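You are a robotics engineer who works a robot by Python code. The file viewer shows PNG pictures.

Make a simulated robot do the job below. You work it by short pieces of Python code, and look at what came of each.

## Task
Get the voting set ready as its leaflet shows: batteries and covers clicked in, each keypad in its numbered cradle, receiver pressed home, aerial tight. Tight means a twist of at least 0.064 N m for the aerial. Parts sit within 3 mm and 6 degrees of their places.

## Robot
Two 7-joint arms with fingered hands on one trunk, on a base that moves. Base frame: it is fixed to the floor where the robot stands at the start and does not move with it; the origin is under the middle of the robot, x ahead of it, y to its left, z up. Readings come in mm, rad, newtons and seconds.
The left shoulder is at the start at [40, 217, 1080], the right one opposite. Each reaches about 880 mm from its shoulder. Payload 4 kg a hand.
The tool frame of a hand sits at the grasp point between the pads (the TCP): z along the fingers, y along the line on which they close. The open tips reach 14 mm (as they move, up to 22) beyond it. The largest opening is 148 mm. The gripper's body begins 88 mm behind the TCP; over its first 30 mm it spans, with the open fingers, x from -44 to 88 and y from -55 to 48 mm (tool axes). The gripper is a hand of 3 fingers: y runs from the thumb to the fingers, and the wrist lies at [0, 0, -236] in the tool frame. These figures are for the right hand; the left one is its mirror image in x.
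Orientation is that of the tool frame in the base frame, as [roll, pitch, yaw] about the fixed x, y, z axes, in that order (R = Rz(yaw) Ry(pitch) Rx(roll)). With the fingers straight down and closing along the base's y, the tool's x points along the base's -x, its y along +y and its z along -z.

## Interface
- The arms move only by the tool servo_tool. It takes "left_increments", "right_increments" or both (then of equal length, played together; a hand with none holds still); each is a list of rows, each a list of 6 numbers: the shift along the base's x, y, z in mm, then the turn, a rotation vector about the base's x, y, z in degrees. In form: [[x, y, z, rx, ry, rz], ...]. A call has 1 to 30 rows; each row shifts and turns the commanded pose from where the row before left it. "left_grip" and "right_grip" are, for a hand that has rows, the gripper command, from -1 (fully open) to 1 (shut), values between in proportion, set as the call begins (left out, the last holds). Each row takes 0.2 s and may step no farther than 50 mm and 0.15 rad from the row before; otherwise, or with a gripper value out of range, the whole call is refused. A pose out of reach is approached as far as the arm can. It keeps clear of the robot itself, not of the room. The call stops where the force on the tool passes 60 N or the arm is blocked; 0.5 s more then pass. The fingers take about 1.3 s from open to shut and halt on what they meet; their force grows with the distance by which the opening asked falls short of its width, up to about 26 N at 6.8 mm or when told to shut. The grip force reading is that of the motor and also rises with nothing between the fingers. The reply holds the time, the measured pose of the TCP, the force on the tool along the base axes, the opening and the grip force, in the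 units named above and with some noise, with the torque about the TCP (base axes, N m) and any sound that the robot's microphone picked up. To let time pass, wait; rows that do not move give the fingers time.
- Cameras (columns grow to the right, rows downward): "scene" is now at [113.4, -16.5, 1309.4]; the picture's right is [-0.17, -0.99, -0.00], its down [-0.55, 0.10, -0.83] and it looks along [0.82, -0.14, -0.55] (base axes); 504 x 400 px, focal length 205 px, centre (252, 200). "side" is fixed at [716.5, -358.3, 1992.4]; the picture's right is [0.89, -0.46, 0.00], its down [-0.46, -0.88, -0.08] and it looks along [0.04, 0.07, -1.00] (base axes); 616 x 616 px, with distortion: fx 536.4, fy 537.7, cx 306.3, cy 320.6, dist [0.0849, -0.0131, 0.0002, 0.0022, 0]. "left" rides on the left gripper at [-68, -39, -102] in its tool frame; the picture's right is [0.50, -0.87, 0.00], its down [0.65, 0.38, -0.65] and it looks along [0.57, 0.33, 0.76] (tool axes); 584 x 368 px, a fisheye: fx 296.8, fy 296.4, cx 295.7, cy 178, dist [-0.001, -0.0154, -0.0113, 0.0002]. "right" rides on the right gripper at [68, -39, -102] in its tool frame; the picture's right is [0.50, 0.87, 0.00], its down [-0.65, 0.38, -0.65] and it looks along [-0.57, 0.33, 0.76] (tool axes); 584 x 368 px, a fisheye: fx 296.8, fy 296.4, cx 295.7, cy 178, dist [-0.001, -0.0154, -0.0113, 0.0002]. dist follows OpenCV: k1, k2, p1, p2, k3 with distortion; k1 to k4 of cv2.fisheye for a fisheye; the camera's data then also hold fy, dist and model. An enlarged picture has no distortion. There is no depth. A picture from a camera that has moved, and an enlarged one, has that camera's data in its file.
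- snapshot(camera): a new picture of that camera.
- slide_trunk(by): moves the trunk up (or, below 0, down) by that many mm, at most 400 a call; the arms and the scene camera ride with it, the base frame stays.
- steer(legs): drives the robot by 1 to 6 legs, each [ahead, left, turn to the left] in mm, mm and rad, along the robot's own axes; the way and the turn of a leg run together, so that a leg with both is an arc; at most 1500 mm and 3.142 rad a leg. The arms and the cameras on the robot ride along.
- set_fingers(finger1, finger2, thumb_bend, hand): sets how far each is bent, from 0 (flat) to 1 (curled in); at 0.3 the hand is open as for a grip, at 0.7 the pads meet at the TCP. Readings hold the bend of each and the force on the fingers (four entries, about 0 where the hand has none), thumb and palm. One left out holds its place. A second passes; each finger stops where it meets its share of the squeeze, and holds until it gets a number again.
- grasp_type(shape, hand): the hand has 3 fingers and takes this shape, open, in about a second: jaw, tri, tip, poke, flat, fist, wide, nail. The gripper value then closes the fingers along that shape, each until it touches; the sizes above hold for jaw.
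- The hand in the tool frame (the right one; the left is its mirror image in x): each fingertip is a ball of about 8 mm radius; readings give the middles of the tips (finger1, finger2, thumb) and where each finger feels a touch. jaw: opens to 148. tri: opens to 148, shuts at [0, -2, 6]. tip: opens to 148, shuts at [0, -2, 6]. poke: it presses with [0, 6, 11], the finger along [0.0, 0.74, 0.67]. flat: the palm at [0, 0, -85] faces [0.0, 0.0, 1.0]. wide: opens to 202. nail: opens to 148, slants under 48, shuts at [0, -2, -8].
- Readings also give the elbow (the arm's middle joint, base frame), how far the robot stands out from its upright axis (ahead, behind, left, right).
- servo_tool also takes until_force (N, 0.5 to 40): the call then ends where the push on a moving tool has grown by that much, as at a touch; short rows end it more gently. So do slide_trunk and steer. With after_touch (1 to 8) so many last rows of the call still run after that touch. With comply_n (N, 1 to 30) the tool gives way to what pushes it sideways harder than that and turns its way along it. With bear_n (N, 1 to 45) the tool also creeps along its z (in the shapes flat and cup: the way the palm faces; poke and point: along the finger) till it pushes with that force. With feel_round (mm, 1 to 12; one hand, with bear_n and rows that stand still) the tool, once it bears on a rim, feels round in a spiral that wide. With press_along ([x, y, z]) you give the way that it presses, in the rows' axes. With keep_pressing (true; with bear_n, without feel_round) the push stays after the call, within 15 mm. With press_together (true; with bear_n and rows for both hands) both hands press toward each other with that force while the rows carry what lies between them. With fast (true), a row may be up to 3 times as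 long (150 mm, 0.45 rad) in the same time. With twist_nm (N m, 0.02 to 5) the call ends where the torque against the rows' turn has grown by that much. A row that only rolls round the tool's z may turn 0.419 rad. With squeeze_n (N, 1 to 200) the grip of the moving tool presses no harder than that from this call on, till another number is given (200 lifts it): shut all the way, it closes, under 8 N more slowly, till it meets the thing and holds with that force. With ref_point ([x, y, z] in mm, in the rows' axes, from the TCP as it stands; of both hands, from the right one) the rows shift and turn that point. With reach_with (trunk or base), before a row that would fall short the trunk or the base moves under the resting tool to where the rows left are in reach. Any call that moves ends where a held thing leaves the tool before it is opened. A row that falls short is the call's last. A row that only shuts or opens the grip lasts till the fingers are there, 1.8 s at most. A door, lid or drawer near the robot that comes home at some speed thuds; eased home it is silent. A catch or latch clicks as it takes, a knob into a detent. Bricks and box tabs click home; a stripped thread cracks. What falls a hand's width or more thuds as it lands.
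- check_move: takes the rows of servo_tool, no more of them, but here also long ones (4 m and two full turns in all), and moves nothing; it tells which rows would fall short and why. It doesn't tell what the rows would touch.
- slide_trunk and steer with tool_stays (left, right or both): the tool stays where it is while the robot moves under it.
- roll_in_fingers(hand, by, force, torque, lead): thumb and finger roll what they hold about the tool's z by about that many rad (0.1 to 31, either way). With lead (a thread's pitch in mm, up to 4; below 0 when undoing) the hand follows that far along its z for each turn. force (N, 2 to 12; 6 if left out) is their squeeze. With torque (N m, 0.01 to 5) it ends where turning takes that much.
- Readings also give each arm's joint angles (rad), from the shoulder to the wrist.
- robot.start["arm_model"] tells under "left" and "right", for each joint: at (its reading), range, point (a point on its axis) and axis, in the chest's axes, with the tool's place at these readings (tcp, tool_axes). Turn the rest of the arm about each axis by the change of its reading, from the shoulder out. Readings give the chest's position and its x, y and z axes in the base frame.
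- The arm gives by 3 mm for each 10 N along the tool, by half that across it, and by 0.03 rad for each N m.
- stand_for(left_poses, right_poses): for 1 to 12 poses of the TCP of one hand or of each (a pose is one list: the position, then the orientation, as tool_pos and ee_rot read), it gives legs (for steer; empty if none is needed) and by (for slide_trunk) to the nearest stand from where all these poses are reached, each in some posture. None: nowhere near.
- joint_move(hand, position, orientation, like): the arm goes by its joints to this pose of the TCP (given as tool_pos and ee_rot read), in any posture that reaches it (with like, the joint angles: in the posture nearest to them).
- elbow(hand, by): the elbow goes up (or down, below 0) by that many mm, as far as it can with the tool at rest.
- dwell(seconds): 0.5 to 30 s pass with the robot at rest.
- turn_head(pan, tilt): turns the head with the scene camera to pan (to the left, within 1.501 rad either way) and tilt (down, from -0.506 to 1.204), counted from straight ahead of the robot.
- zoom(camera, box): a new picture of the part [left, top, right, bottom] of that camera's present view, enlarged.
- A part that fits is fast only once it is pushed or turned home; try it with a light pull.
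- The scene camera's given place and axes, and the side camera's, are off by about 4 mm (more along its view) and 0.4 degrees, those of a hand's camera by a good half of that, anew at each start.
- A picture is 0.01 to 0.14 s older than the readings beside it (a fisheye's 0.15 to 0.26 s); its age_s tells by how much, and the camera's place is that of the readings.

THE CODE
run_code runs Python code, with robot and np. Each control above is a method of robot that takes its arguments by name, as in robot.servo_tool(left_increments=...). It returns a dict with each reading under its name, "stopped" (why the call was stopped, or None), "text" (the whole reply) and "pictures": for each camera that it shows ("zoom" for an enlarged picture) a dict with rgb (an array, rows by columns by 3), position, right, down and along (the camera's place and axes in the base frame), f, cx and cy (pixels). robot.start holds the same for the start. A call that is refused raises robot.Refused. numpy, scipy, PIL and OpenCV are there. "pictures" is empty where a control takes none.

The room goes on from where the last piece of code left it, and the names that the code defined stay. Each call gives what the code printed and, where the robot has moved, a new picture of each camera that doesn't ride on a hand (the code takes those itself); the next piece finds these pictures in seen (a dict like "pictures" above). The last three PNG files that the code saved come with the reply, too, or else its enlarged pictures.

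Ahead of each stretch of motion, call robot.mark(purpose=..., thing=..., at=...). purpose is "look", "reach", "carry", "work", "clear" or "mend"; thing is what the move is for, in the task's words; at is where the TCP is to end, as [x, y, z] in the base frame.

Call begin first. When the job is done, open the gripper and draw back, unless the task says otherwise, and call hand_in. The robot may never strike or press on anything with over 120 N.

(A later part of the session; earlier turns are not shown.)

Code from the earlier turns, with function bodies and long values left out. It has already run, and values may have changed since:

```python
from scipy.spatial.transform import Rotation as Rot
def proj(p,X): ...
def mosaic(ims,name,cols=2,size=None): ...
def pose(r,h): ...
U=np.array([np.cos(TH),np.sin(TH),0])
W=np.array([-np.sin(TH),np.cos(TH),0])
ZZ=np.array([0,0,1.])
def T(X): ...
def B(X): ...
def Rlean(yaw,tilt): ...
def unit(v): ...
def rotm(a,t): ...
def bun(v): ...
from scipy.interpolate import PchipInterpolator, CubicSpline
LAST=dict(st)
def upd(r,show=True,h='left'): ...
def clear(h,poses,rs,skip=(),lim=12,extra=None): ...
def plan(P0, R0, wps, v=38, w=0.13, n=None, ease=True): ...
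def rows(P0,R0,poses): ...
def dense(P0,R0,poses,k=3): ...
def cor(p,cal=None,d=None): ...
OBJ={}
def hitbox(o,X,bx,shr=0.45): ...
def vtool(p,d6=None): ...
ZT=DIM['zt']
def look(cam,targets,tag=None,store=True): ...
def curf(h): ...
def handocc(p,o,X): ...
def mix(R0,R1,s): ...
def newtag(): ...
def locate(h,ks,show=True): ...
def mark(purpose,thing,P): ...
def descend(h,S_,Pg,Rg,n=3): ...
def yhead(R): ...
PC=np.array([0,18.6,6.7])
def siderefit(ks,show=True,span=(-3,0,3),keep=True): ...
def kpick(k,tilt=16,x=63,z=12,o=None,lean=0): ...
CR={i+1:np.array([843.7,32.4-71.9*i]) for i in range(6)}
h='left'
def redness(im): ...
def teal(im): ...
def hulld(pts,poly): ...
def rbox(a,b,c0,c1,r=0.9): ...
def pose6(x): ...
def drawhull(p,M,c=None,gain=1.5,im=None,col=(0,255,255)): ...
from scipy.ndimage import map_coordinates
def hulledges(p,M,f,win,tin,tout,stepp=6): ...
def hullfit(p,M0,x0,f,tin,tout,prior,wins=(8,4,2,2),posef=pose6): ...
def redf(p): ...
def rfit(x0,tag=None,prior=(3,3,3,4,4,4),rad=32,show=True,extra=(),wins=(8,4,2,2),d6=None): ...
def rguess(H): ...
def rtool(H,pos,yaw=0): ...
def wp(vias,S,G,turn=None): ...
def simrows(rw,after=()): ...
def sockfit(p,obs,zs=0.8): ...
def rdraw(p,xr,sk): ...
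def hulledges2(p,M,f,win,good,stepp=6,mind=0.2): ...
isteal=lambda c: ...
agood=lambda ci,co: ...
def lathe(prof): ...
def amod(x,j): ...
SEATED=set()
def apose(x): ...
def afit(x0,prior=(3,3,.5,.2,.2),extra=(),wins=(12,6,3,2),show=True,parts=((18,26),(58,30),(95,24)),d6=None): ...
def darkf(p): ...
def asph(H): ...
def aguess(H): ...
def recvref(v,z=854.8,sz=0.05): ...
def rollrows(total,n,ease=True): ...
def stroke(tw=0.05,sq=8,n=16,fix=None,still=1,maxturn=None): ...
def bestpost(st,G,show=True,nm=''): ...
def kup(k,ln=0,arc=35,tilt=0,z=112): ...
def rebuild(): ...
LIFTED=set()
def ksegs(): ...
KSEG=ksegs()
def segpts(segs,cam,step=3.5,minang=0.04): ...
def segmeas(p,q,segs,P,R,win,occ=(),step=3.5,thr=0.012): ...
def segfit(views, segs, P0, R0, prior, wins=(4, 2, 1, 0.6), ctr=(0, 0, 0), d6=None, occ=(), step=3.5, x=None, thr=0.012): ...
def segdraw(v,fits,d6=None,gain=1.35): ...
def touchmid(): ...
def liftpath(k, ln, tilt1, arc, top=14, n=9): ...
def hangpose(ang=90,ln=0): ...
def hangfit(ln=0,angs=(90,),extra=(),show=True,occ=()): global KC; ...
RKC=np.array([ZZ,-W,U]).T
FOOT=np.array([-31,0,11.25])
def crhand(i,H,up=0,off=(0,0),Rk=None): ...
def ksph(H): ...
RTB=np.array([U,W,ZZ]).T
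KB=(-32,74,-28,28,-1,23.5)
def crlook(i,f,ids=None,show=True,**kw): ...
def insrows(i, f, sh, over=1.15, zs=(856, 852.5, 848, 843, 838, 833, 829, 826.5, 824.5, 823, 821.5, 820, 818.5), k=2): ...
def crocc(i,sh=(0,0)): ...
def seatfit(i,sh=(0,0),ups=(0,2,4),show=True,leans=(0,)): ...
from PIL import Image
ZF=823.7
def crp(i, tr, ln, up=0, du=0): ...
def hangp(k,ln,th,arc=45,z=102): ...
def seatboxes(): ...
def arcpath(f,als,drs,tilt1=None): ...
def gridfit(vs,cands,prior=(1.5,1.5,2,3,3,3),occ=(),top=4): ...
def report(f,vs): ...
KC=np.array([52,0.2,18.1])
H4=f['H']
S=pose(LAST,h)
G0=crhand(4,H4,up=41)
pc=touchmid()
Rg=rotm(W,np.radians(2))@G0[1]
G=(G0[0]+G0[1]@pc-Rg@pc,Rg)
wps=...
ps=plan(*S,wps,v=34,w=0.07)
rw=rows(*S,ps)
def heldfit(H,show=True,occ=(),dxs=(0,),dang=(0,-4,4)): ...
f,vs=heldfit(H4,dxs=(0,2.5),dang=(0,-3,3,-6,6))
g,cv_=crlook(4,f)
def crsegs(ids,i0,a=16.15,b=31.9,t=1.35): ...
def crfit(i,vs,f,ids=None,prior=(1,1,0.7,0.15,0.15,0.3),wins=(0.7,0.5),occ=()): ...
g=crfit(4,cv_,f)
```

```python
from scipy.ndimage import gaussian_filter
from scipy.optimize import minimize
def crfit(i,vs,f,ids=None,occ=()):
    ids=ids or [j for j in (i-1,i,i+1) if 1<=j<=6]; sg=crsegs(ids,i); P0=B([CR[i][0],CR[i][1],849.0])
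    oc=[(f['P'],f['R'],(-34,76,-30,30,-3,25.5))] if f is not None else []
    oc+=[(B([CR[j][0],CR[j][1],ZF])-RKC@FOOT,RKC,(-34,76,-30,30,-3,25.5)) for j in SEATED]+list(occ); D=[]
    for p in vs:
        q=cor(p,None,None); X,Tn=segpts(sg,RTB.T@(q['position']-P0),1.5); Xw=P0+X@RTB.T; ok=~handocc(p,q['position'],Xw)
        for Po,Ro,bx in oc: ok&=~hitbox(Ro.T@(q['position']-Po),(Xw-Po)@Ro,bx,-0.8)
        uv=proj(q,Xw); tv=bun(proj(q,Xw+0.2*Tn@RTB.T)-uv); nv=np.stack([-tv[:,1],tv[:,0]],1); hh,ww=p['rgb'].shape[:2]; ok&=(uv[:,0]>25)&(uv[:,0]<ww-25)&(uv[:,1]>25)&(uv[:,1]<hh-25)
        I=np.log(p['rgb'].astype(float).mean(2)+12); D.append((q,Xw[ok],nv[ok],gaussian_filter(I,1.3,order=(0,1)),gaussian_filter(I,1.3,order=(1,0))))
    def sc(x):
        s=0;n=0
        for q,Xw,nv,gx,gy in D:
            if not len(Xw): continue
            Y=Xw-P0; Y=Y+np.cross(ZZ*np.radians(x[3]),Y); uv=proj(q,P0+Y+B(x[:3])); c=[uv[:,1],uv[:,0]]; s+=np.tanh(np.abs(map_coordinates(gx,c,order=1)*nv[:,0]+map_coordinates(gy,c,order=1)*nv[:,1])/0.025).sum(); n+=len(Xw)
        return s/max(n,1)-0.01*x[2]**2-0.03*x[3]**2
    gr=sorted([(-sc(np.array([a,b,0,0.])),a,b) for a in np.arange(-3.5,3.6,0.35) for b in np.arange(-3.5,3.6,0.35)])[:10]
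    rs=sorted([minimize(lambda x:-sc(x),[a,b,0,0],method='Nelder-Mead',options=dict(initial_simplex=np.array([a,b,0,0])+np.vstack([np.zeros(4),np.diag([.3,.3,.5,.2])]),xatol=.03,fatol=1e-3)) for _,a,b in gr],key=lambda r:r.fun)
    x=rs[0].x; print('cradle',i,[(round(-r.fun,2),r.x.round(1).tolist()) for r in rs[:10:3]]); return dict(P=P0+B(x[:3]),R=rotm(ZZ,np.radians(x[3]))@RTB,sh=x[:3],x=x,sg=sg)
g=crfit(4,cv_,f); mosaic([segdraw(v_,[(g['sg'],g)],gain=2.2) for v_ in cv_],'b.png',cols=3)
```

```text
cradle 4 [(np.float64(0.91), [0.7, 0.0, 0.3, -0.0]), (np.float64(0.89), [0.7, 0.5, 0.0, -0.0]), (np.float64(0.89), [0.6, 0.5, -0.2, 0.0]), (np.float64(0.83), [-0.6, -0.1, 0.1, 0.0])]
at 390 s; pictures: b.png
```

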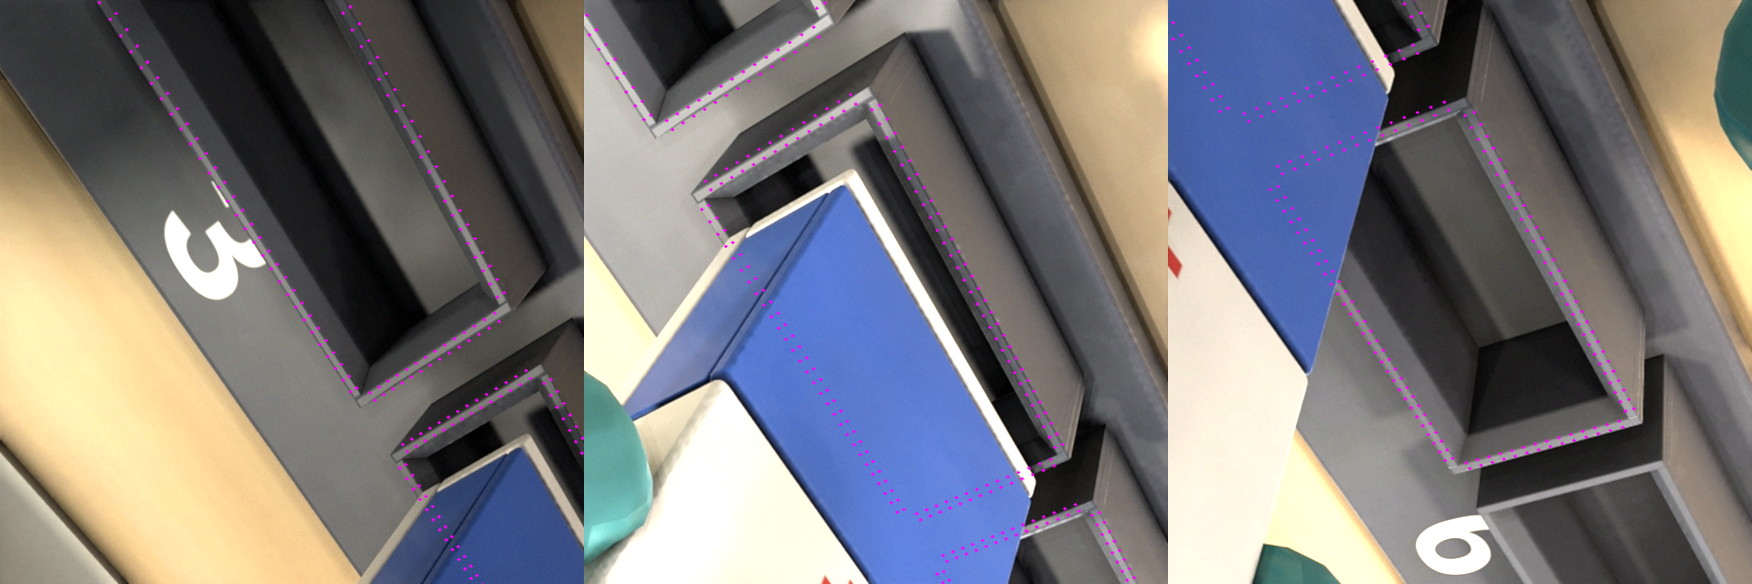

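```python
rw,ps=insrows(4,f,(0.3,0.2),zs=(855.5,852,847.5,842.5,837.5,832.5,828.5,826,824.3,822.8,821.3,819.8))
mark('mend','keypad 4',ps[-4][0])
r=upd(robot.servo_tool(left_increments=rw,until_force=2.5))
f,vs=seatfit(4,(0.3,0.2),ups=(1,3),leans=(0,-2,2),show=False)
if r['stopped'] and abs(f['foot'][2]-824)<1.6:
    mark('clear','keypad 4',pose(LAST,h)[0]); r=upd(robot.set_fingers(finger1=0.47,finger2=0.49,hand='left'))
    f,vs=seatfit(4,(0.3,0.2),ups=(1,3),leans=(0,-2,2))
```

```text
t 393.3 stop stopped in row 12 (left hand): the force on the tool changed by as much as was asked; the commanded pose now lies on the row's line, as far along as the tool got | left tcp [ 871.2  -188.56  907.6 ] y-heading 179.2 tilt 13.4 F [0.52 0.32 0.6 ] w 74.3 gf 0.0
   q [1.454, 1.042, -1.841, 0.995, -1.791, 1.696, 0.197] elb [ 710.  -32. 1229.] bend [0.52, 0.56, 0.49] ff [3.2, 2.9, 0.0, 0.0, 0.0, 0.0] tips [[-37.6, 19.3, 6.5], [28.2, 18.4, 4.5], [-0.7, -46.0, 5.7]]
   extra {'left_touch': [[-32.2, 18.9, 6.9], [21.3, 18.8, 6.1], None], "left joints allow a turn about the tool's z of": [3.142, -2.793], 'stopped in row 12 (left hand)': "the force on the tool changed by as much as was asked; the commanded pose now lies on the row's line, as far along as the tool got"}
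[89, 99, 95, 102, 95, 94] of 165 foot [ 843.5 -182.9  823.1] top [ 844.3 -182.   927.1] lean [0.4 0.5] keys face 179.5 sd [0.17 0.13 0.18 0.22 0.17 0.2 ]
t 394.2 stop None | left tcp [ 871.31 -188.84  908.  ] y-heading 179.3 tilt 13.2 F [-0.69 -0.71 -0.4 ] w 68.5 gf 0.1
   q [1.454, 1.044, -1.841, 0.995, -1.791, 1.696, 0.199] elb [ 710.  -32. 1229.] bend [0.47, 0.49, 0.49] ff [0.0, 0.0, 0.0, 0.0, 0.0, 0.0] tips [[-43.7, 25.2, 6.1], [39.7, 24.4, 5.9], [-0.7, -46.0, 5.7]]
   extra {'left_mean force': [0.2, -0.04, -0.19], 'right_mean force': [0.01, 0.05, 0.12]}
[126, 129, 70, 132, 131, 127] of 187 foot [ 843.3 -183.1  823.3] top [ 844.2 -182.9  927.3] lean [0.4 0.1] keys face 178.9 sd [0.17 0.1  0.21 0.12 0.2  0.17]
at 394 s; pictures: scene, side, a.png
```

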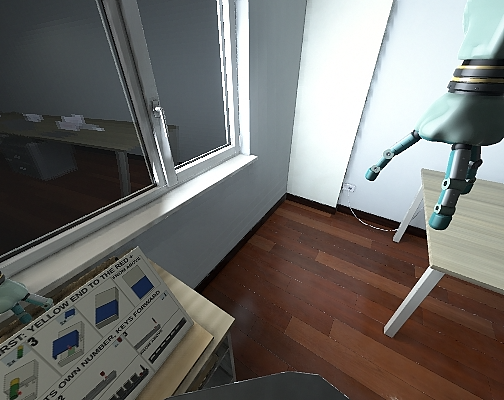

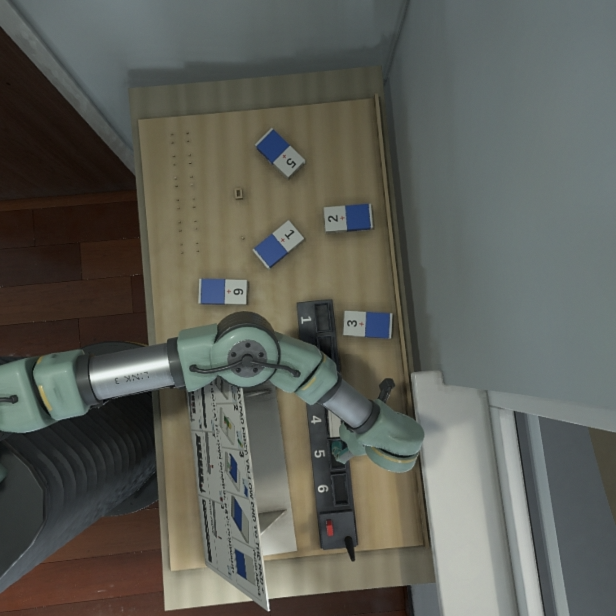

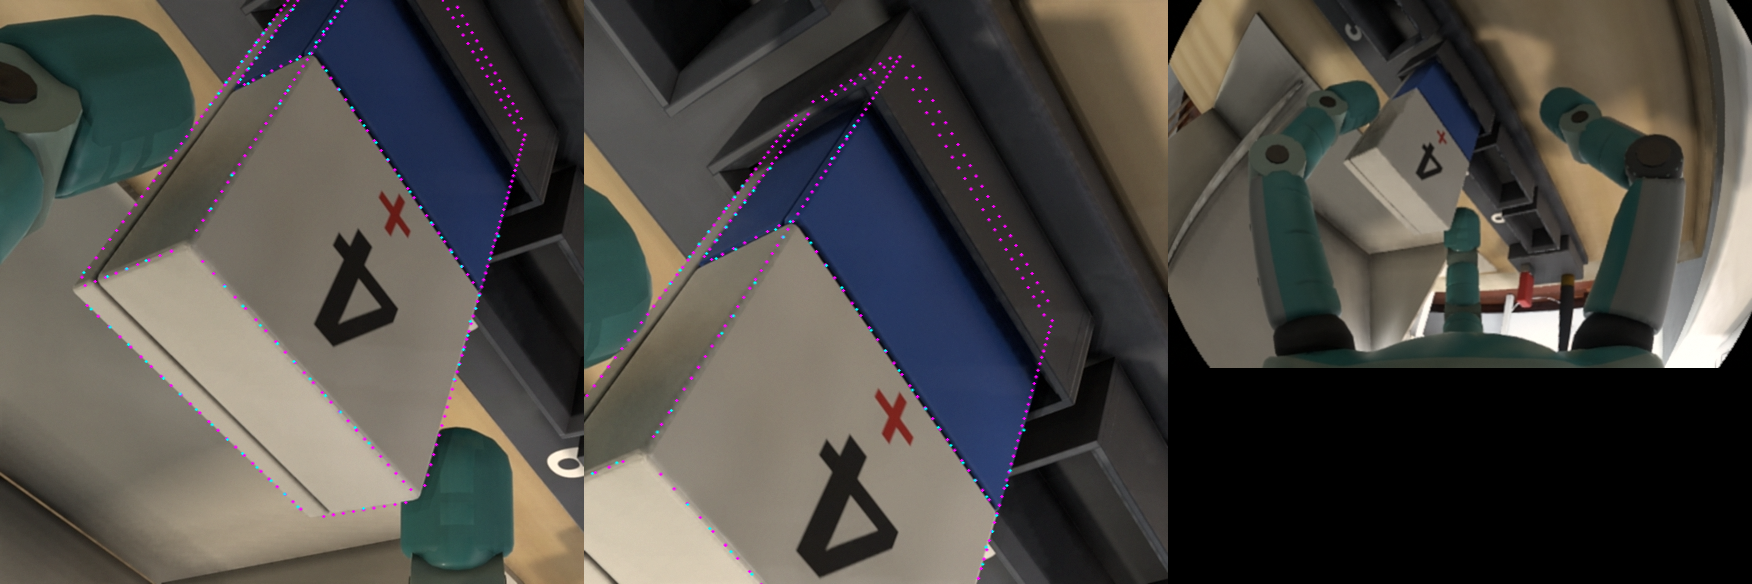

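```python
SEATED.append(4) if isinstance(SEATED,list) else SEATED.add(4)
LIFTED.discard('k4'); rebuild(); seatboxes()
S=pose(LAST,h); ps1=[(S[0]+B([0,1,10]),S[1]),(S[0]+B([0,2,34]),S[1]),(S[0]+B([0,4,50]),S[1])]
mark('clear','keypad 4',ps1[-1][0]); r=upd(robot.servo_tool(left_increments=rows(*S,ps1)))
f,vs=seatfit(4,(0.3,0.2),ups=(2,),leans=(0,-2,2)); Image.open('a.png').save('b.png')
if max(LAST['left_finger forces'][:3])<0.5 and abs(f['foot'][2]-823.6)<2 and f['n']>0.45*f['vis']:
    siderefit(['k1'],show=False)
    Gp=kpick('k6',4,lean=180); G=(Gp[0]+[0,0,34],Gp[1])
    S1=pose(LAST,h); ps=plan(*S1,wp([(855,-140,966),(790,-20,938),(715,85,885)],S1,G),v=42,w=0.12); rw=rows(*S1,ps)
    print(len(rw),clear(h,dense(*S1,ps),curf(h),lim=15))
    mark('reach','keypad 6',G[0]); r=upd(robot.servo_tool(left_increments=rw))
    Sv=locate(h,['k6']); print(T(Sv[0]))
```

```text
t 395.4 stop None | left tcp [ 871.17 -184.48  958.  ] y-heading 179.3 tilt 13.2 F [ 0.22 -1.1   0.  ] w 69.1 gf 0.1
   q [1.58, 1.087, -1.869, 1.065, -1.852, 1.815, 0.182] elb [ 709.  -18. 1257.] bend [0.47, 0.49, 0.49] ff [0.1, 0.1, 0.0, 0.0, 0.0, 0.0] tips [[-43.7, 25.2, 6.1], [39.7, 24.4, 5.9], [-0.7, -46.0, 5.7]]
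   extra {"left joints allow a turn about the tool's z of": [3.142, -2.793]}
[167, 162, 140] of 221 foot [ 844.2 -183.2  824.8] top [ 844.9 -182.4  928.8] lean [0.4 0.5] keys face 179.1 sd [0.18 0.12 0.28 0.11 0.16 0.16]
k1 [746.15 190.92  34.08] moved [-0.12  0.03  0.  ] 40
11 {}
t 398.2 stop None | left tcp [692.53 101.21 865.6 ] y-heading 173.2 tilt 4.1 F [1.13 1.21 0.8 ] w 69.1 gf 0.0
   q [1.604, 2.087, -2.166, 1.981, -2.208, 1.18, 0.38] elb [ 486.  260. 1243.] bend [0.47, 0.49, 0.49] ff [0.1, 0.0, 0.1, 0.2, 0.0, 0.1] tips [[-43.7, 25.2, 6.1], [39.7, 24.4, 5.9], [-0.7, -46.0, 5.7]]
   extra {"left joints allow a turn about the tool's z of": [5.061, -3.316]}
tfix [-2.31  1.46  1.21] [ 0.    0.01 -0.  ] [('k6', 20, 0.03)]
[689.24 101.91 865.48]
at 398 s; pictures: scene, side, b.png, a.png
```

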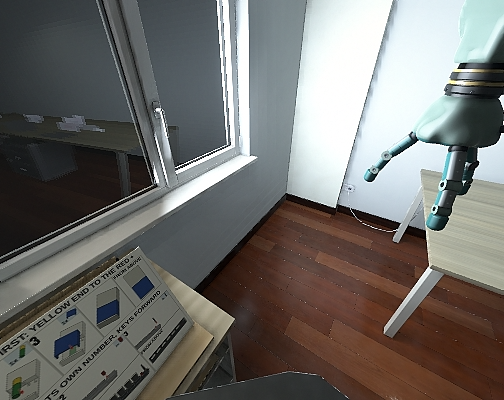

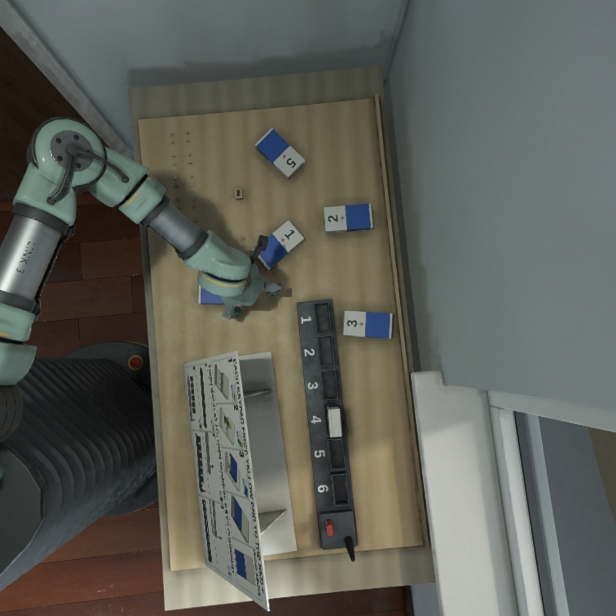

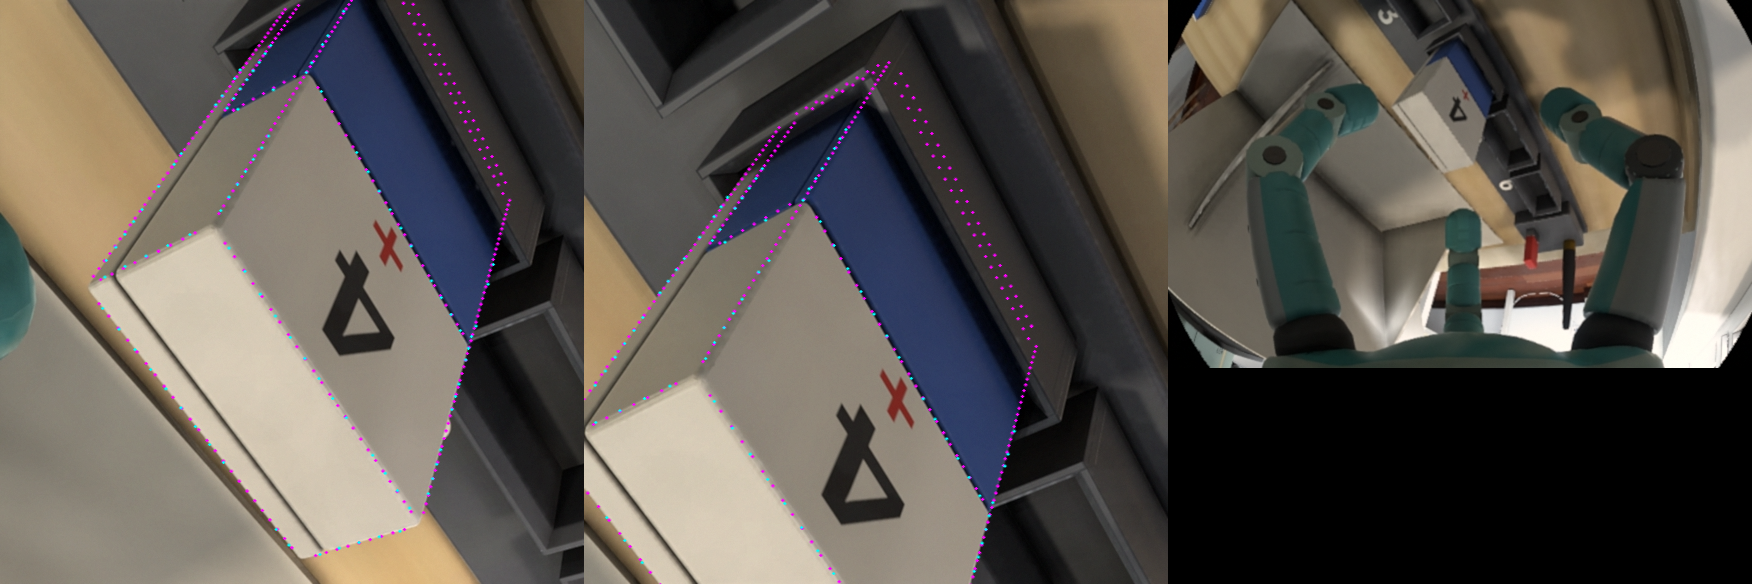

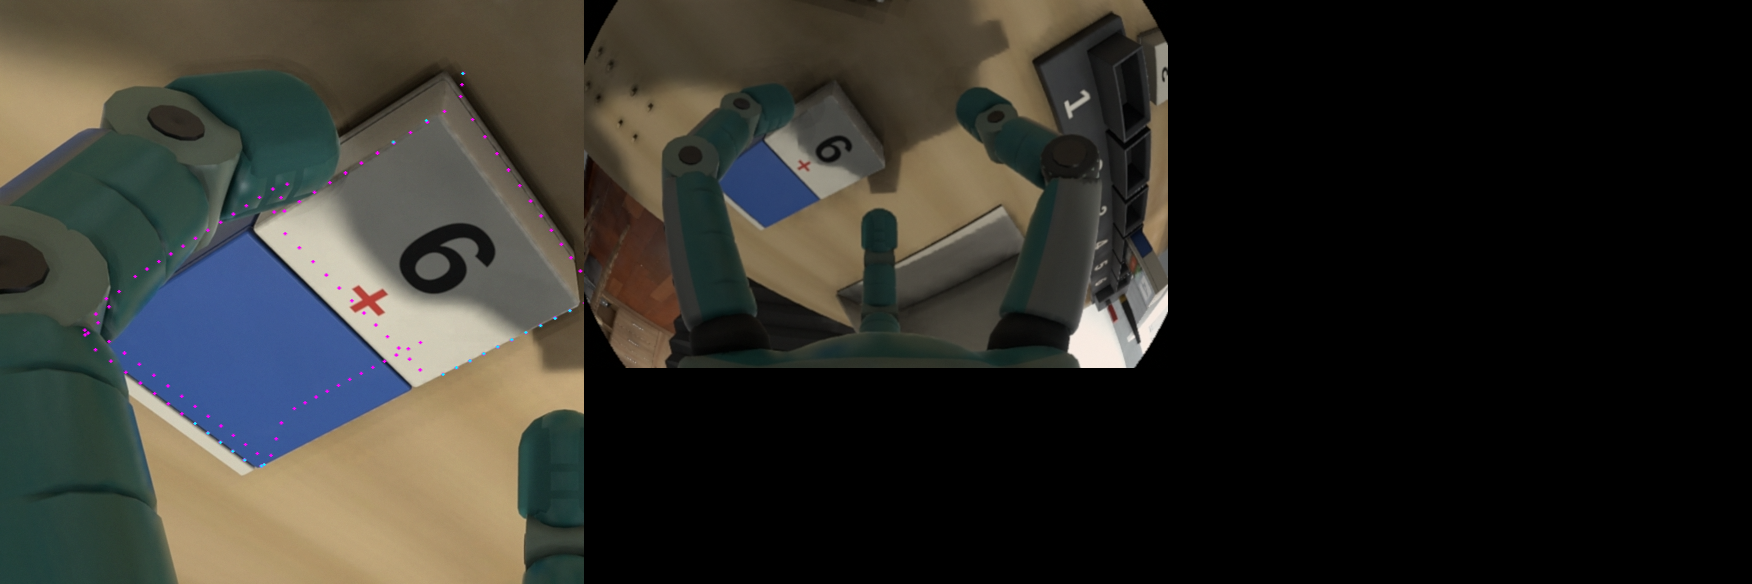

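```python
def lypose(k):
    o=OBJ[k]; a_=np.radians(o[2]); hd=np.cos(a_)*U+np.sin(a_)*W; return B([o[0],o[1],ZT]),np.array([hd,np.cross(ZZ,hd),ZZ]).T
def lyfit(k,show=True,P0R0=None):
    P0,R0=P0R0 or lypose(k); vs,full=look(h,[('kt',T(P0+R0@[52,0,14]),42),('kb',T(P0+R0@[-2,0,14]),42)],newtag())
    fs=[segfit(vs,KSEG,P0+B([a,b,0]),R0,(2,2,1.2,0.3,0.3,1.2),ctr=(30,0,11),wins=(2.5,1.5,1,0.6),step=4) for a in (-3,0,3) for b in (-3,0,3)]
    f=max(fs,key=lambda f:f['n']); f['S']=vtool(vs[0],None); hd=T(f['R'][:,0])
    print(k,[g['n'] for g in fs],'of',f['vis'],'shift',T(f['P']-P0).round(1),'heading %.1f'%(np.degrees(np.arctan2(hd[1],hd[0]))%360),'sd',f['sd'].round(2))
    if show: mosaic([segdraw(v_,[(KSEG,f)]) for v_ in vs]+[full],'a.png',cols=3)
    return f,vs
def pickgoal(f,tilt,ln,x=62.5,z=11.5,xo=-1.5):
    hd=T(f['R'][:,0]); R=Rlean(np.degrees(np.arctan2(hd[1],hd[0]))+ln,tilt); return f['P']+f['R']@[x,0,z]-R@np.array([xo,PC[1],PC[2]]),R
f,vs=lyfit('k6'); Gp=pickgoal(f,4,180); print(T(Gp[0]),T(f['S'][0]))
```

```text
k6 [55, 96, 87, 62, 86, 93, 60, 61, 64] of 113 shift [-1.3  1.1  0.8] heading 353.1 sd [0.12 0.1  0.18 0.2  0.12 0.1 ]
[691.57 102.86 831.76] [692.23 102.03 865.64]
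at 398 s; pictures: a.png
```

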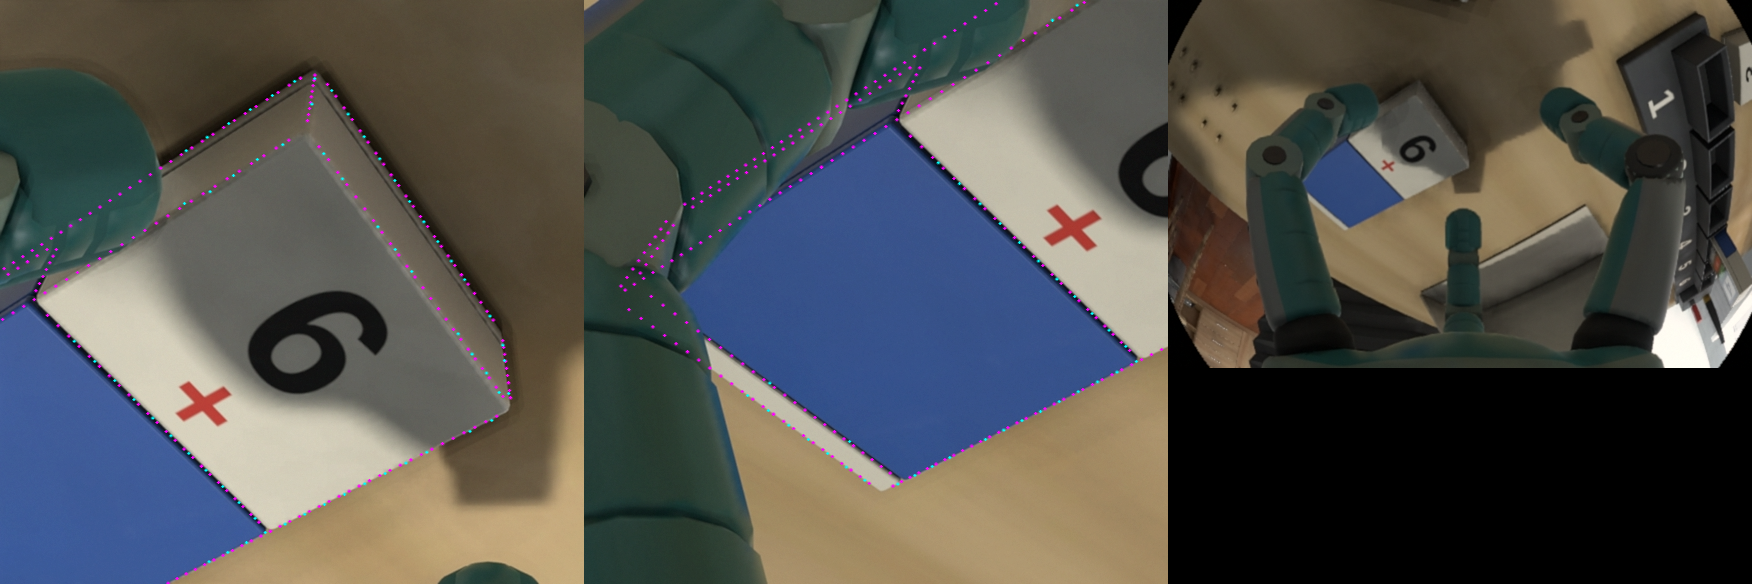

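```python
def pinch(k,f,tilt,ln,x=62.5,z=11,name=None):
    global KC
    Gp=pickgoal(f,tilt,ln,x,z); rw=descend(h,f['S'],*Gp); mark('reach','keypad '+k[1],Gp[0])
    r=upd(robot.servo_tool(left_increments=rw,until_force=4,squeeze_n=11))
    if r['stopped']: return None,None
    r=upd(robot.set_fingers(finger1=0.575,finger2=0.575,hand='left'))
    f2,vs=lyfit(k,P0R0=(f['P'],f['R'])); report(f2,vs); Pt,Rt=f2['S']; KC=f2['R'].T@(Pt+Rt@touchmid()-f2['P']); print('KC',KC); return f2,vs
f2,vs=pinch('k6',f,4,180)
```

```text
t 400.0 stop None | left tcp [692.45 103.01 831.9 ] y-heading 173.0 tilt 4.1 F [ 0.24 -0.33  0.  ] w 69.1 gf 0.1
   q [1.66, 2.056, -2.295, 1.929, -2.22, 1.093, 0.424] elb [ 495.  255. 1230.] bend [0.47, 0.49, 0.49] ff [0.1, 0.0, 0.0, 0.0, 0.0, 0.1] tips [[-43.7, 25.2, 6.1], [39.7, 24.4, 5.9], [-0.7, -46.0, 5.7]]
   extra {"left joints allow a turn about the tool's z of": [3.84, -3.316]}
t 401.4 stop None | left tcp [692.21 102.8  832.1 ] y-heading 173.1 tilt 4.0 F [ 0.15 -0.37  0.2 ] w 58.0 gf 4.2
   q [1.66, 2.056, -2.295, 1.929, -2.222, 1.093, 0.426] elb [ 495.  255. 1230.] bend [0.53, 0.56, 0.5] ff [4.1, 4.5, 0.0, 0.0, 0.0, 0.0] tips [[-36.4, 18.1, 7.1], [30.0, 16.0, 5.5], [-0.7, -46.0, 5.7]]
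   extra {'left_mean force': [-0.15, -0.15, 0.22], 'left_touch': [[-30.4, 18.3, 6.4], [24.9, 16.4, 5.6], None], 'right_mean force': [-0.08, 0.2, -0.08]}
k6 [49, 42, 52, 78, 76, 74, 73, 76, 74] of 98 shift [ 3.1 -1.  -0.7] heading 354.0 sd [0.12 0.15 0.17 0.2  0.15 0.11]
n 78 of 98 foot [584.  116.1 823.3] lean (u,w) deg [84. -6.] keys face 157.3 contacts [array([60.5, 28.4, 12.8]), array([ 61.5, -26.9,  14. ])]
KC [60.99  0.76 13.4 ]
at 401 s; pictures: scene, side, a.png
```

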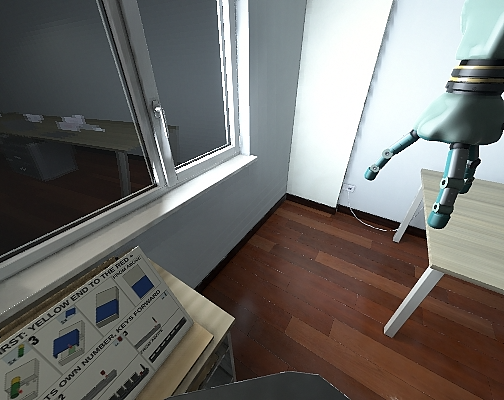

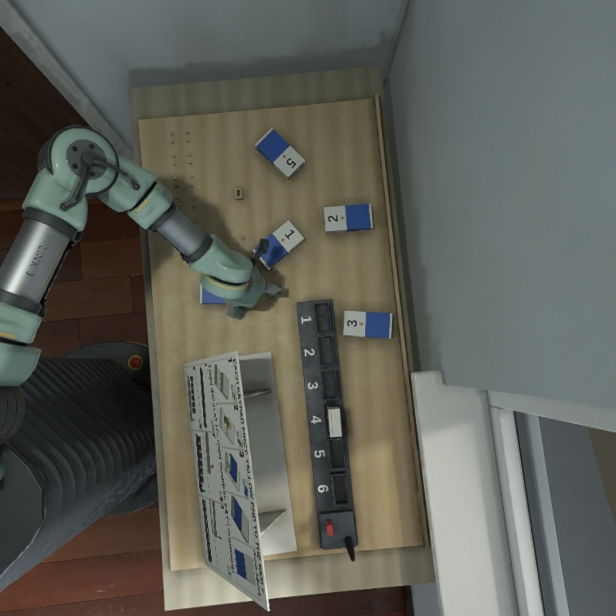

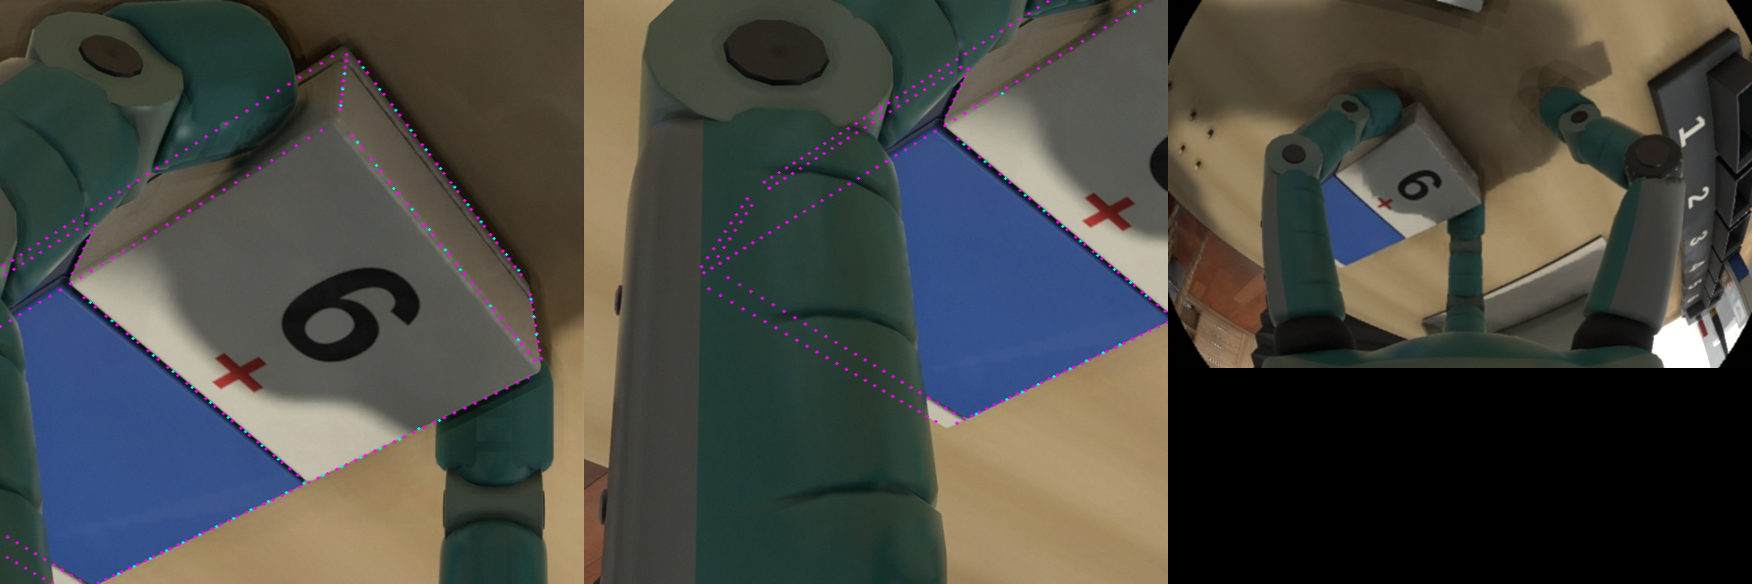

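```python
def standup(f,tilt1,arc=40,top=10):
    Pt,Rt=f['S']; pc=touchmid(); C0=Pt+Rt@pc; hd=unit(f['R'][:,0]*[1,1,0]); L=np.hypot(KC[0]+31,KC[2]); R1=Rlean(yhead(Rt),tilt1); out=[]; Z=L-KC[2]+top
    for s,a_ in zip([0.04,0.15,0.31,0.48,0.65,0.8,0.92,1.0],[0.0,0.05,0.16,0.35,0.6,0.82,0.95,1.0]):
        R=mix(Rt,R1,np.clip((s-0.04)/0.96,0,1)); out.append((C0+[0,0,Z*s]-hd*arc*a_-R@pc,R))
    return rows(Pt,Rt,out),out
rw,ps=standup(f2,-28,arc=35)
print(np.round(rw,1).tolist()); print(clear(h,dense(*f2['S'],ps),curf(h),skip=('k6',)),robot.check_move(left_increments=rw)['text'][:30]); simrows(rw)
LIFTED.add('k6'); rebuild(); seatboxes()
mark('carry','keypad 6',ps[-1][0]); r=upd(robot.servo_tool(left_increments=rw))
def hangfit2(ln,angs=(52,57,62,67,72,77),dk=((0,0),(2,2))):
    global KC
    kc0=KC.copy(); P0,R0=hangpose(65,ln); vs,full=look(h,[('kt',T(P0+R0@[52,0,14]),42),('kb',T(P0+R0@[-2,0,14]),48)],newtag()); cands=[]
    for dx,dz in dk:
        KC=kc0+[dx,0,dz]; cands+=[hangpose(a_,ln) for a_ in angs]
    KC=kc0; f=gridfit(vs,cands); report(f,vs); Pt,Rt=f['S']; KC=f['R'].T@(Pt+Rt@touchmid()-f['P']); print('theta %.1f'%np.degrees(np.arcsin(f['R'][2,0])))
    mosaic([segdraw(v_,[(KSEG,f)]) for v_ in vs]+[full],'a.png',cols=3); return f,vs
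f,vs=hangfit2(180)
```

```text
[[0.0, -0.0, 3.6, -0.0, -0.0, 0.0], [-1.2, 0.6, 8.8, 1.8, 3.2, -0.0], [-3.0, 1.6, 12.7, 2.6, 4.7, -0.0], [-5.6, 2.9, 13.4, 2.8, 5.0, -0.0], [-7.6, 4.0, 13.4, 2.8, 5.0, -0.0], [-6.8, 3.6, 11.8, 2.4, 4.4, -0.0], [-4.1, 2.2, 9.5, 2.0, 3.5, -0.0], [-1.6, 0.9, 6.3, 1.3, 2.3, -0.0]]
{'table': (4.8, 0, 0)} every row is in reach
left fin
  sim [ 1.42  1.85 -1.96  1.69 -1.89  1.77 -0.08] e0 lf134 mg0.27 ew252 [ 562.  217. 1261.]
t 403.6 stop None | left tcp [659.59 106.72 912.1 ] y-heading 173.2 tilt 28.0 F [ 0.15  0.17 -0.5 ] w 57.1 gf 2.3
   q [1.393, 1.862, -1.937, 1.702, -1.892, 1.763, -0.079] elb [ 561.  216. 1264.] bend [0.53, 0.58, 0.5] ff [2.8, 2.7, 0.0, 0.2, 0.0, 0.1] tips [[-34.7, 18.4, 7.0], [25.5, 15.4, 5.7], [-0.7, -46.0, 5.7]]
   extra {'left_touch': [[-32.3, 16.5, 6.3], [21.9, 15.9, 6.7], None], "left joints allow a turn about the tool's z of": [2.967, -3.142]}
[(129, 230), (131, 230), (84, 240), (78, 220)]
n 131 of 230 foot [610.6 117.9 827.1] lean (u,w) deg [22.  -2.1] keys face 351.1 contacts [array([61.9, 26.7, 14.7]), array([ 60.6, -27.4,  12.4])]
theta 67.9
at 404 s; pictures: scene, side, a.png
```

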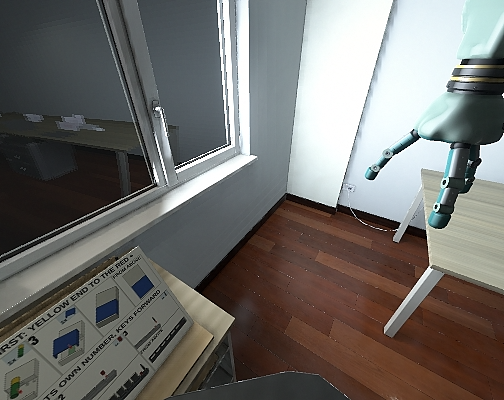

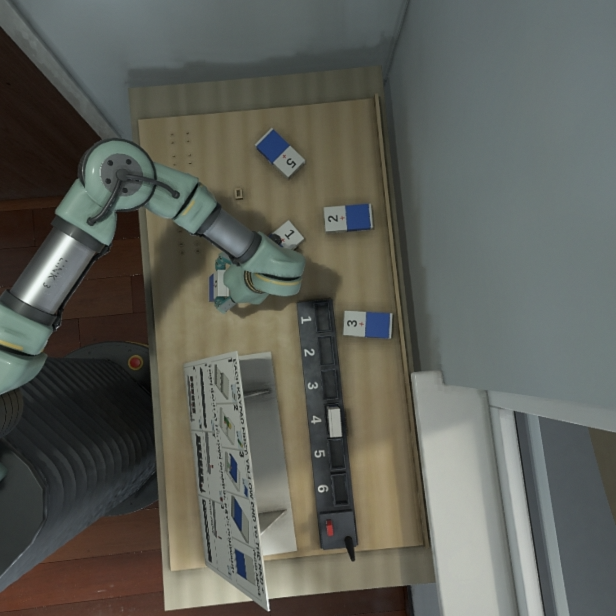

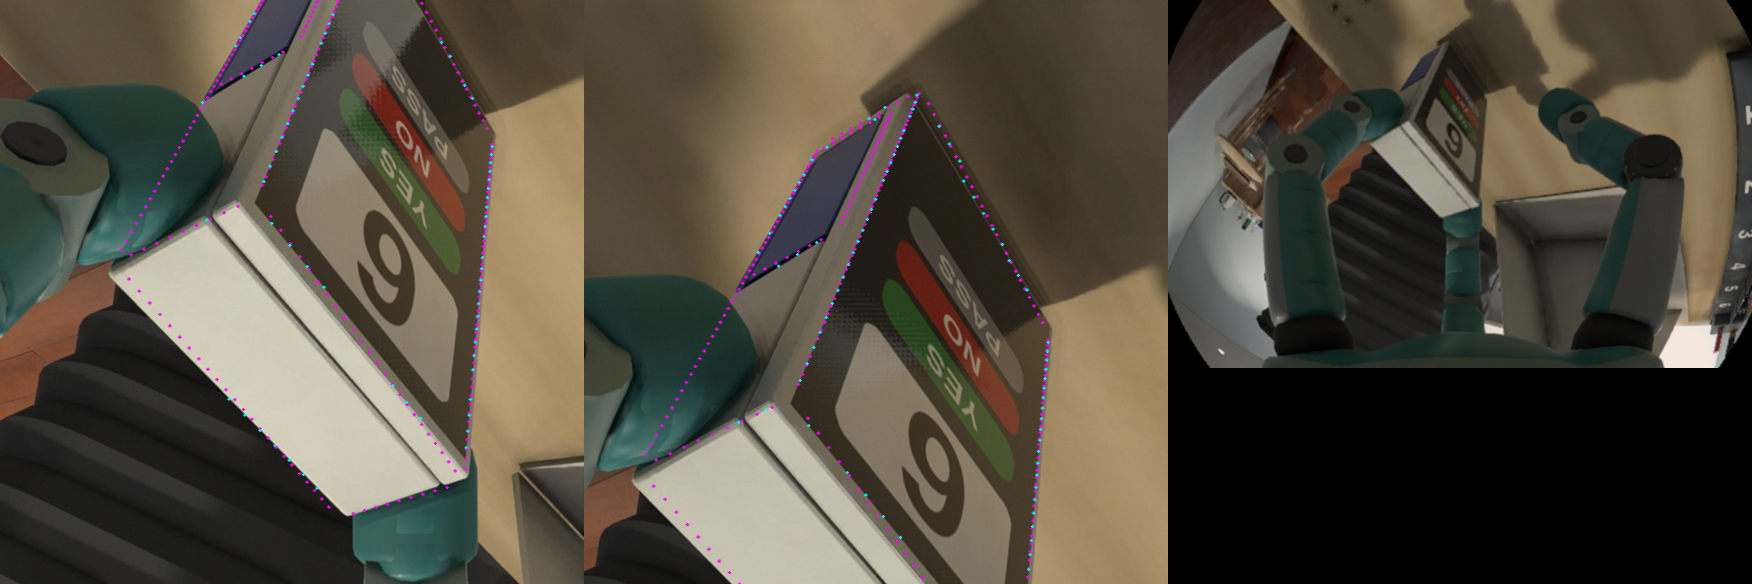

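```python
KSEG0=list(KSEG); ez=np.array([0,0,1.]); ex=np.array([1.,0,0]); ey=np.array([0,1.,0]); A_=lambda *a:np.array(a,float)
def kseg(ins=2.0,ih=2.0,it=2.0):
    S_=list(KSEG0)
    for s in (-1,1):
        S_.append((A_(-31+it+1,s*(27-ins),0),A_(73-ih-1,s*(27-ins),0),[-ez])); S_.append((A_(28,s*26.95,5.0),A_(71,s*26.95,5.0),[s*ey]))
    S_.append((A_(73-ih,-24,0),A_(73-ih,24,0),[-ez])); S_.append((A_(-31+it,-24,0),A_(-31+it,24,0),[-ez])); S_.append((A_(73,-25,5.0),A_(73,25,5.0),[ex]))
    return S_
res=[]
for ins in (1.5,2,2.5):
    for ih in (1.5,2,3):
        sg=kseg(ins,ih,ih); best=None
        for dy in (0,1.5):
          for dz in (0,1):
            g=segfit(vs,sg,f['P']+f['R']@[0,dy*-1,dz],f['R'],(1.5,1.5,2,3,3,3),ctr=KC,wins=(1.5,1,0.7,0.5))
            if best is None or g['n']>best['n']: best=g
        res.append((best['n'],best['vis'],ins,ih,best))
res.sort(key=lambda x:-x[0]); print([x[:4] for x in res]); KSEG=kseg(res[0][2],res[0][3],res[0][3]); f=res[0][4]; report(f,vs)
mosaic([segdraw(v_,[(KSEG,f)]) for v_ in vs],'a.png',cols=2)
```

```text
[(254, 411, 2, 2), (252, 412, 2, 1.5), (237, 408, 1.5, 3), (227, 407, 2, 3), (220, 410, 1.5, 1.5), (215, 409, 1.5, 2), (199, 414, 2.5, 1.5), (191, 413, 2.5, 2), (183, 410, 2.5, 3)]
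n 254 of 411 foot [610.1 117.7 827.2] lean (u,w) deg [22.1 -2. ] keys face 354.5 contacts [array([62. , 26.8, 12.9]), array([ 60.6, -27.3,  13.5])]
at 404 s; pictures: a.png
```

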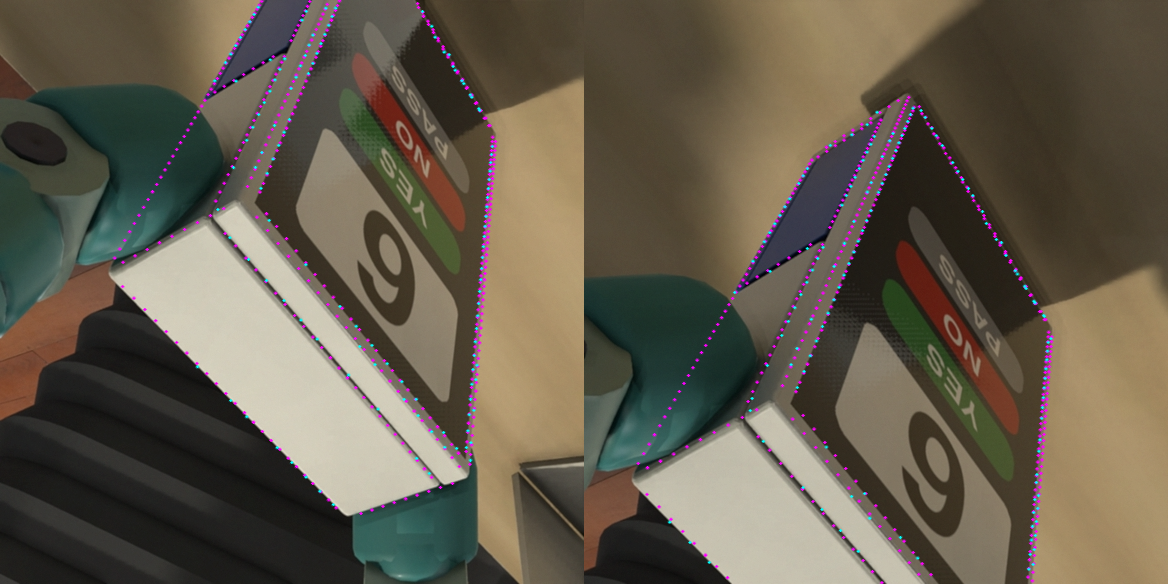

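```python
def carrygoal(i,H,el=4.5,up=41):
    G0=crhand(i,H,up=up); pc=touchmid(); Rg=rotm(W,np.radians(el))@G0[1]; return (G0[0]+G0[1]@pc-Rg@pc,Rg)
def carry(S,G,vias,turn,fy=(0.03,0.85),ft=(0.0,0.45),n=40,v=42,w=0.142):
    # vias: pinch points (table frame); yaw and tilt run over given parts of the way
    pc=touchmid() if LAST.get('left_touch') and LAST['left_touch'][0] is not None and max(LAST['left_finger forces'][:2])>0.8 else np.array(PC,float)
    Cs=np.array([S[0]+S[1]@pc]+[B(x) for x in vias]+[G[0]+G[1]@pc]); c=np.r_[0,np.cumsum(np.linalg.norm(np.diff(Cs,axis=0),axis=1))]; fn=PchipInterpolator(c/c[-1],Cs)
    tw=np.degrees(Rot.from_matrix(G[1]@S[1].T).as_rotvec()[2]); y0,y1=yhead(S[1]),yhead(G[1]); tw=y1-y0; tw=tw+360*round((turn-tw)/360); Rz=lambda a:rotm(ZZ,np.radians(a)); wps=[]
    for s in np.linspace(0,1,n+1)[1:]:
        R=Rz(tw*np.clip((s-fy[0])/(fy[1]-fy[0]),0,1))@mix(S[1],Rz(-tw)@G[1],float(np.clip((s-ft[0])/(ft[1]-ft[0]),0,1))); wps.append((fn(s)-R@pc,R))
    ps=plan(*S,wps,v=v,w=w); rw=rows(*S,ps); a=np.array(rw); print(len(rw),'rows, max step %.0f mm %.3f rad'%(np.linalg.norm(a[:,:3],axis=1).max(),np.radians(np.linalg.norm(a[:,3:],axis=1)).max())); return rw,ps
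Pt,Rt=f['S']; KC=f['R'].T@(Pt+Rt@touchmid()-f['P']); H6=f['H']; S=pose(LAST,h); G=carrygoal(6,H6); print(T(G[0]),yhead(G[1]),T(-G[1][:,2]))
rw,ps=carry(S,G,[(668,104,945),(740,75,964),(850,-10,966),(908,-130,964),(905,-230,962),(868,-308,958)],-173,fy=(0.02,0.92),ft=(0,0.5))
print(clear(h,dense(*S,ps),curf(h),extra=ksph(H6),lim=25),robot.check_move(left_increments=rw)['text'][:130]); simrows(rw,after=[(crhand(6,H6),[],None)])
```

```text
[ 829.45 -321.21  961.  ] 358.8764865126006 [-0.02  0.02  1.  ]
25 rows, max step 29 mm 0.141 rad
{'table': (16.4, 0, 38), 'cradles': (9.7, 74, 38), 'seat4': (23.5, 60, 36)} every row is in reach
left fingertips at the last pose, as now bent (base frame): [[652.0, -647.0, 955.0], [674.0, -590.0, 954.0],
  sim [ 1.46  0.96 -1.61  1.39 -2.14  1.69 -2.41] e0 lf154 mg0.47 ew217 [ 713.  -63. 1235.]
   0      [ 1.37  0.96 -1.6   1.44 -2.22  1.57 -2.28] e0 lf123 mg0.64 sp0.07 [ 711.  -60. 1214.]
at 404 s; pictures: scene, side
```

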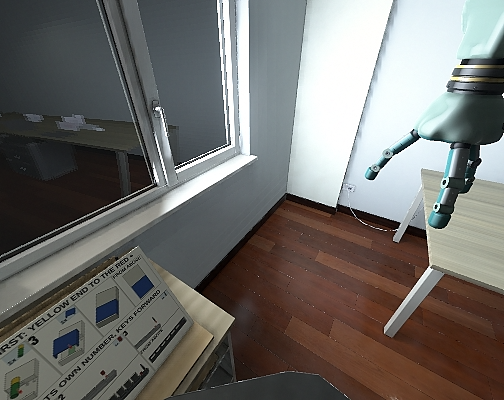

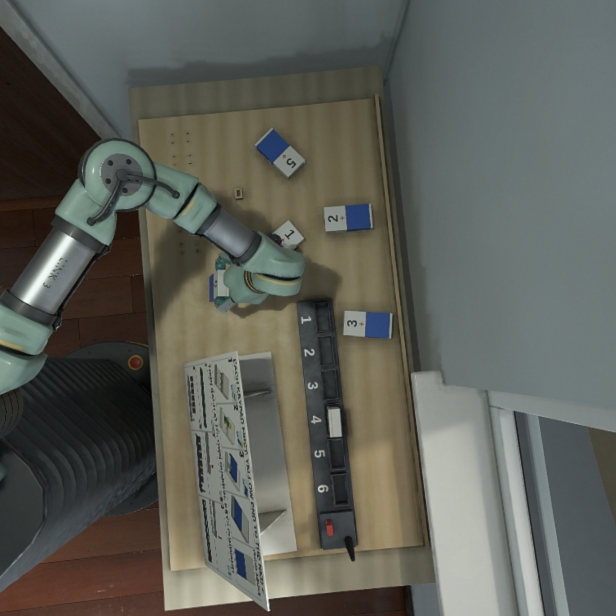

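```python
mark('carry','keypad 6',G[0]); r=upd(robot.servo_tool(left_increments=rw))
f,vs=heldfit(H6,dxs=(0,2),dang=(0,-3,3,-6,6)); g,cv_=crlook(6,f)
```

```text
t 409.1 stop None | left tcp [ 829.13 -322.52  959.2 ] y-heading 358.9 tilt 1.8 F [-0.11 -0.26 -1.  ] w 57.1 gf 2.8
   q [1.449, 0.974, -1.593, 1.422, -2.15, 1.691, -2.389] elb [ 717.  -60. 1237.] bend [0.53, 0.58, 0.5] ff [2.9, 2.9, 0.1, 0.1, 0.1, 0.0] tips [[-34.7, 18.4, 7.0], [25.5, 15.4, 5.7], [-0.7, -46.0, 5.7]]
   extra {'left_touch': [[-32.4, 18.1, 7.8], [22.6, 15.6, 5.6], None], "left joints allow a turn about the tool's z of": [0.698, -5.76]}
[(302, 419), (291, 419), (295, 419), (257, 414)]
n 302 of 419 foot [ 843.4 -328.6  860.5] lean (u,w) deg [0.3 0.4] keys face 180.1 contacts [array([61.2, 27.7, 14.3]), array([ 62.5, -27.4,  13. ])]
cradle 6 [(np.float64(0.96), [1.9, -0.3, -0.5, 0.1]), (np.float64(0.96), [1.9, -0.3, -0.5, 0.1]), (np.float64(0.95), [1.8, 0.8, -0.2, 0.0]), (np.float64(0.88), [3.3, 0.8, -0.2, 0.0])]
at 409 s; pictures: scene, side, a.png, b.png
```

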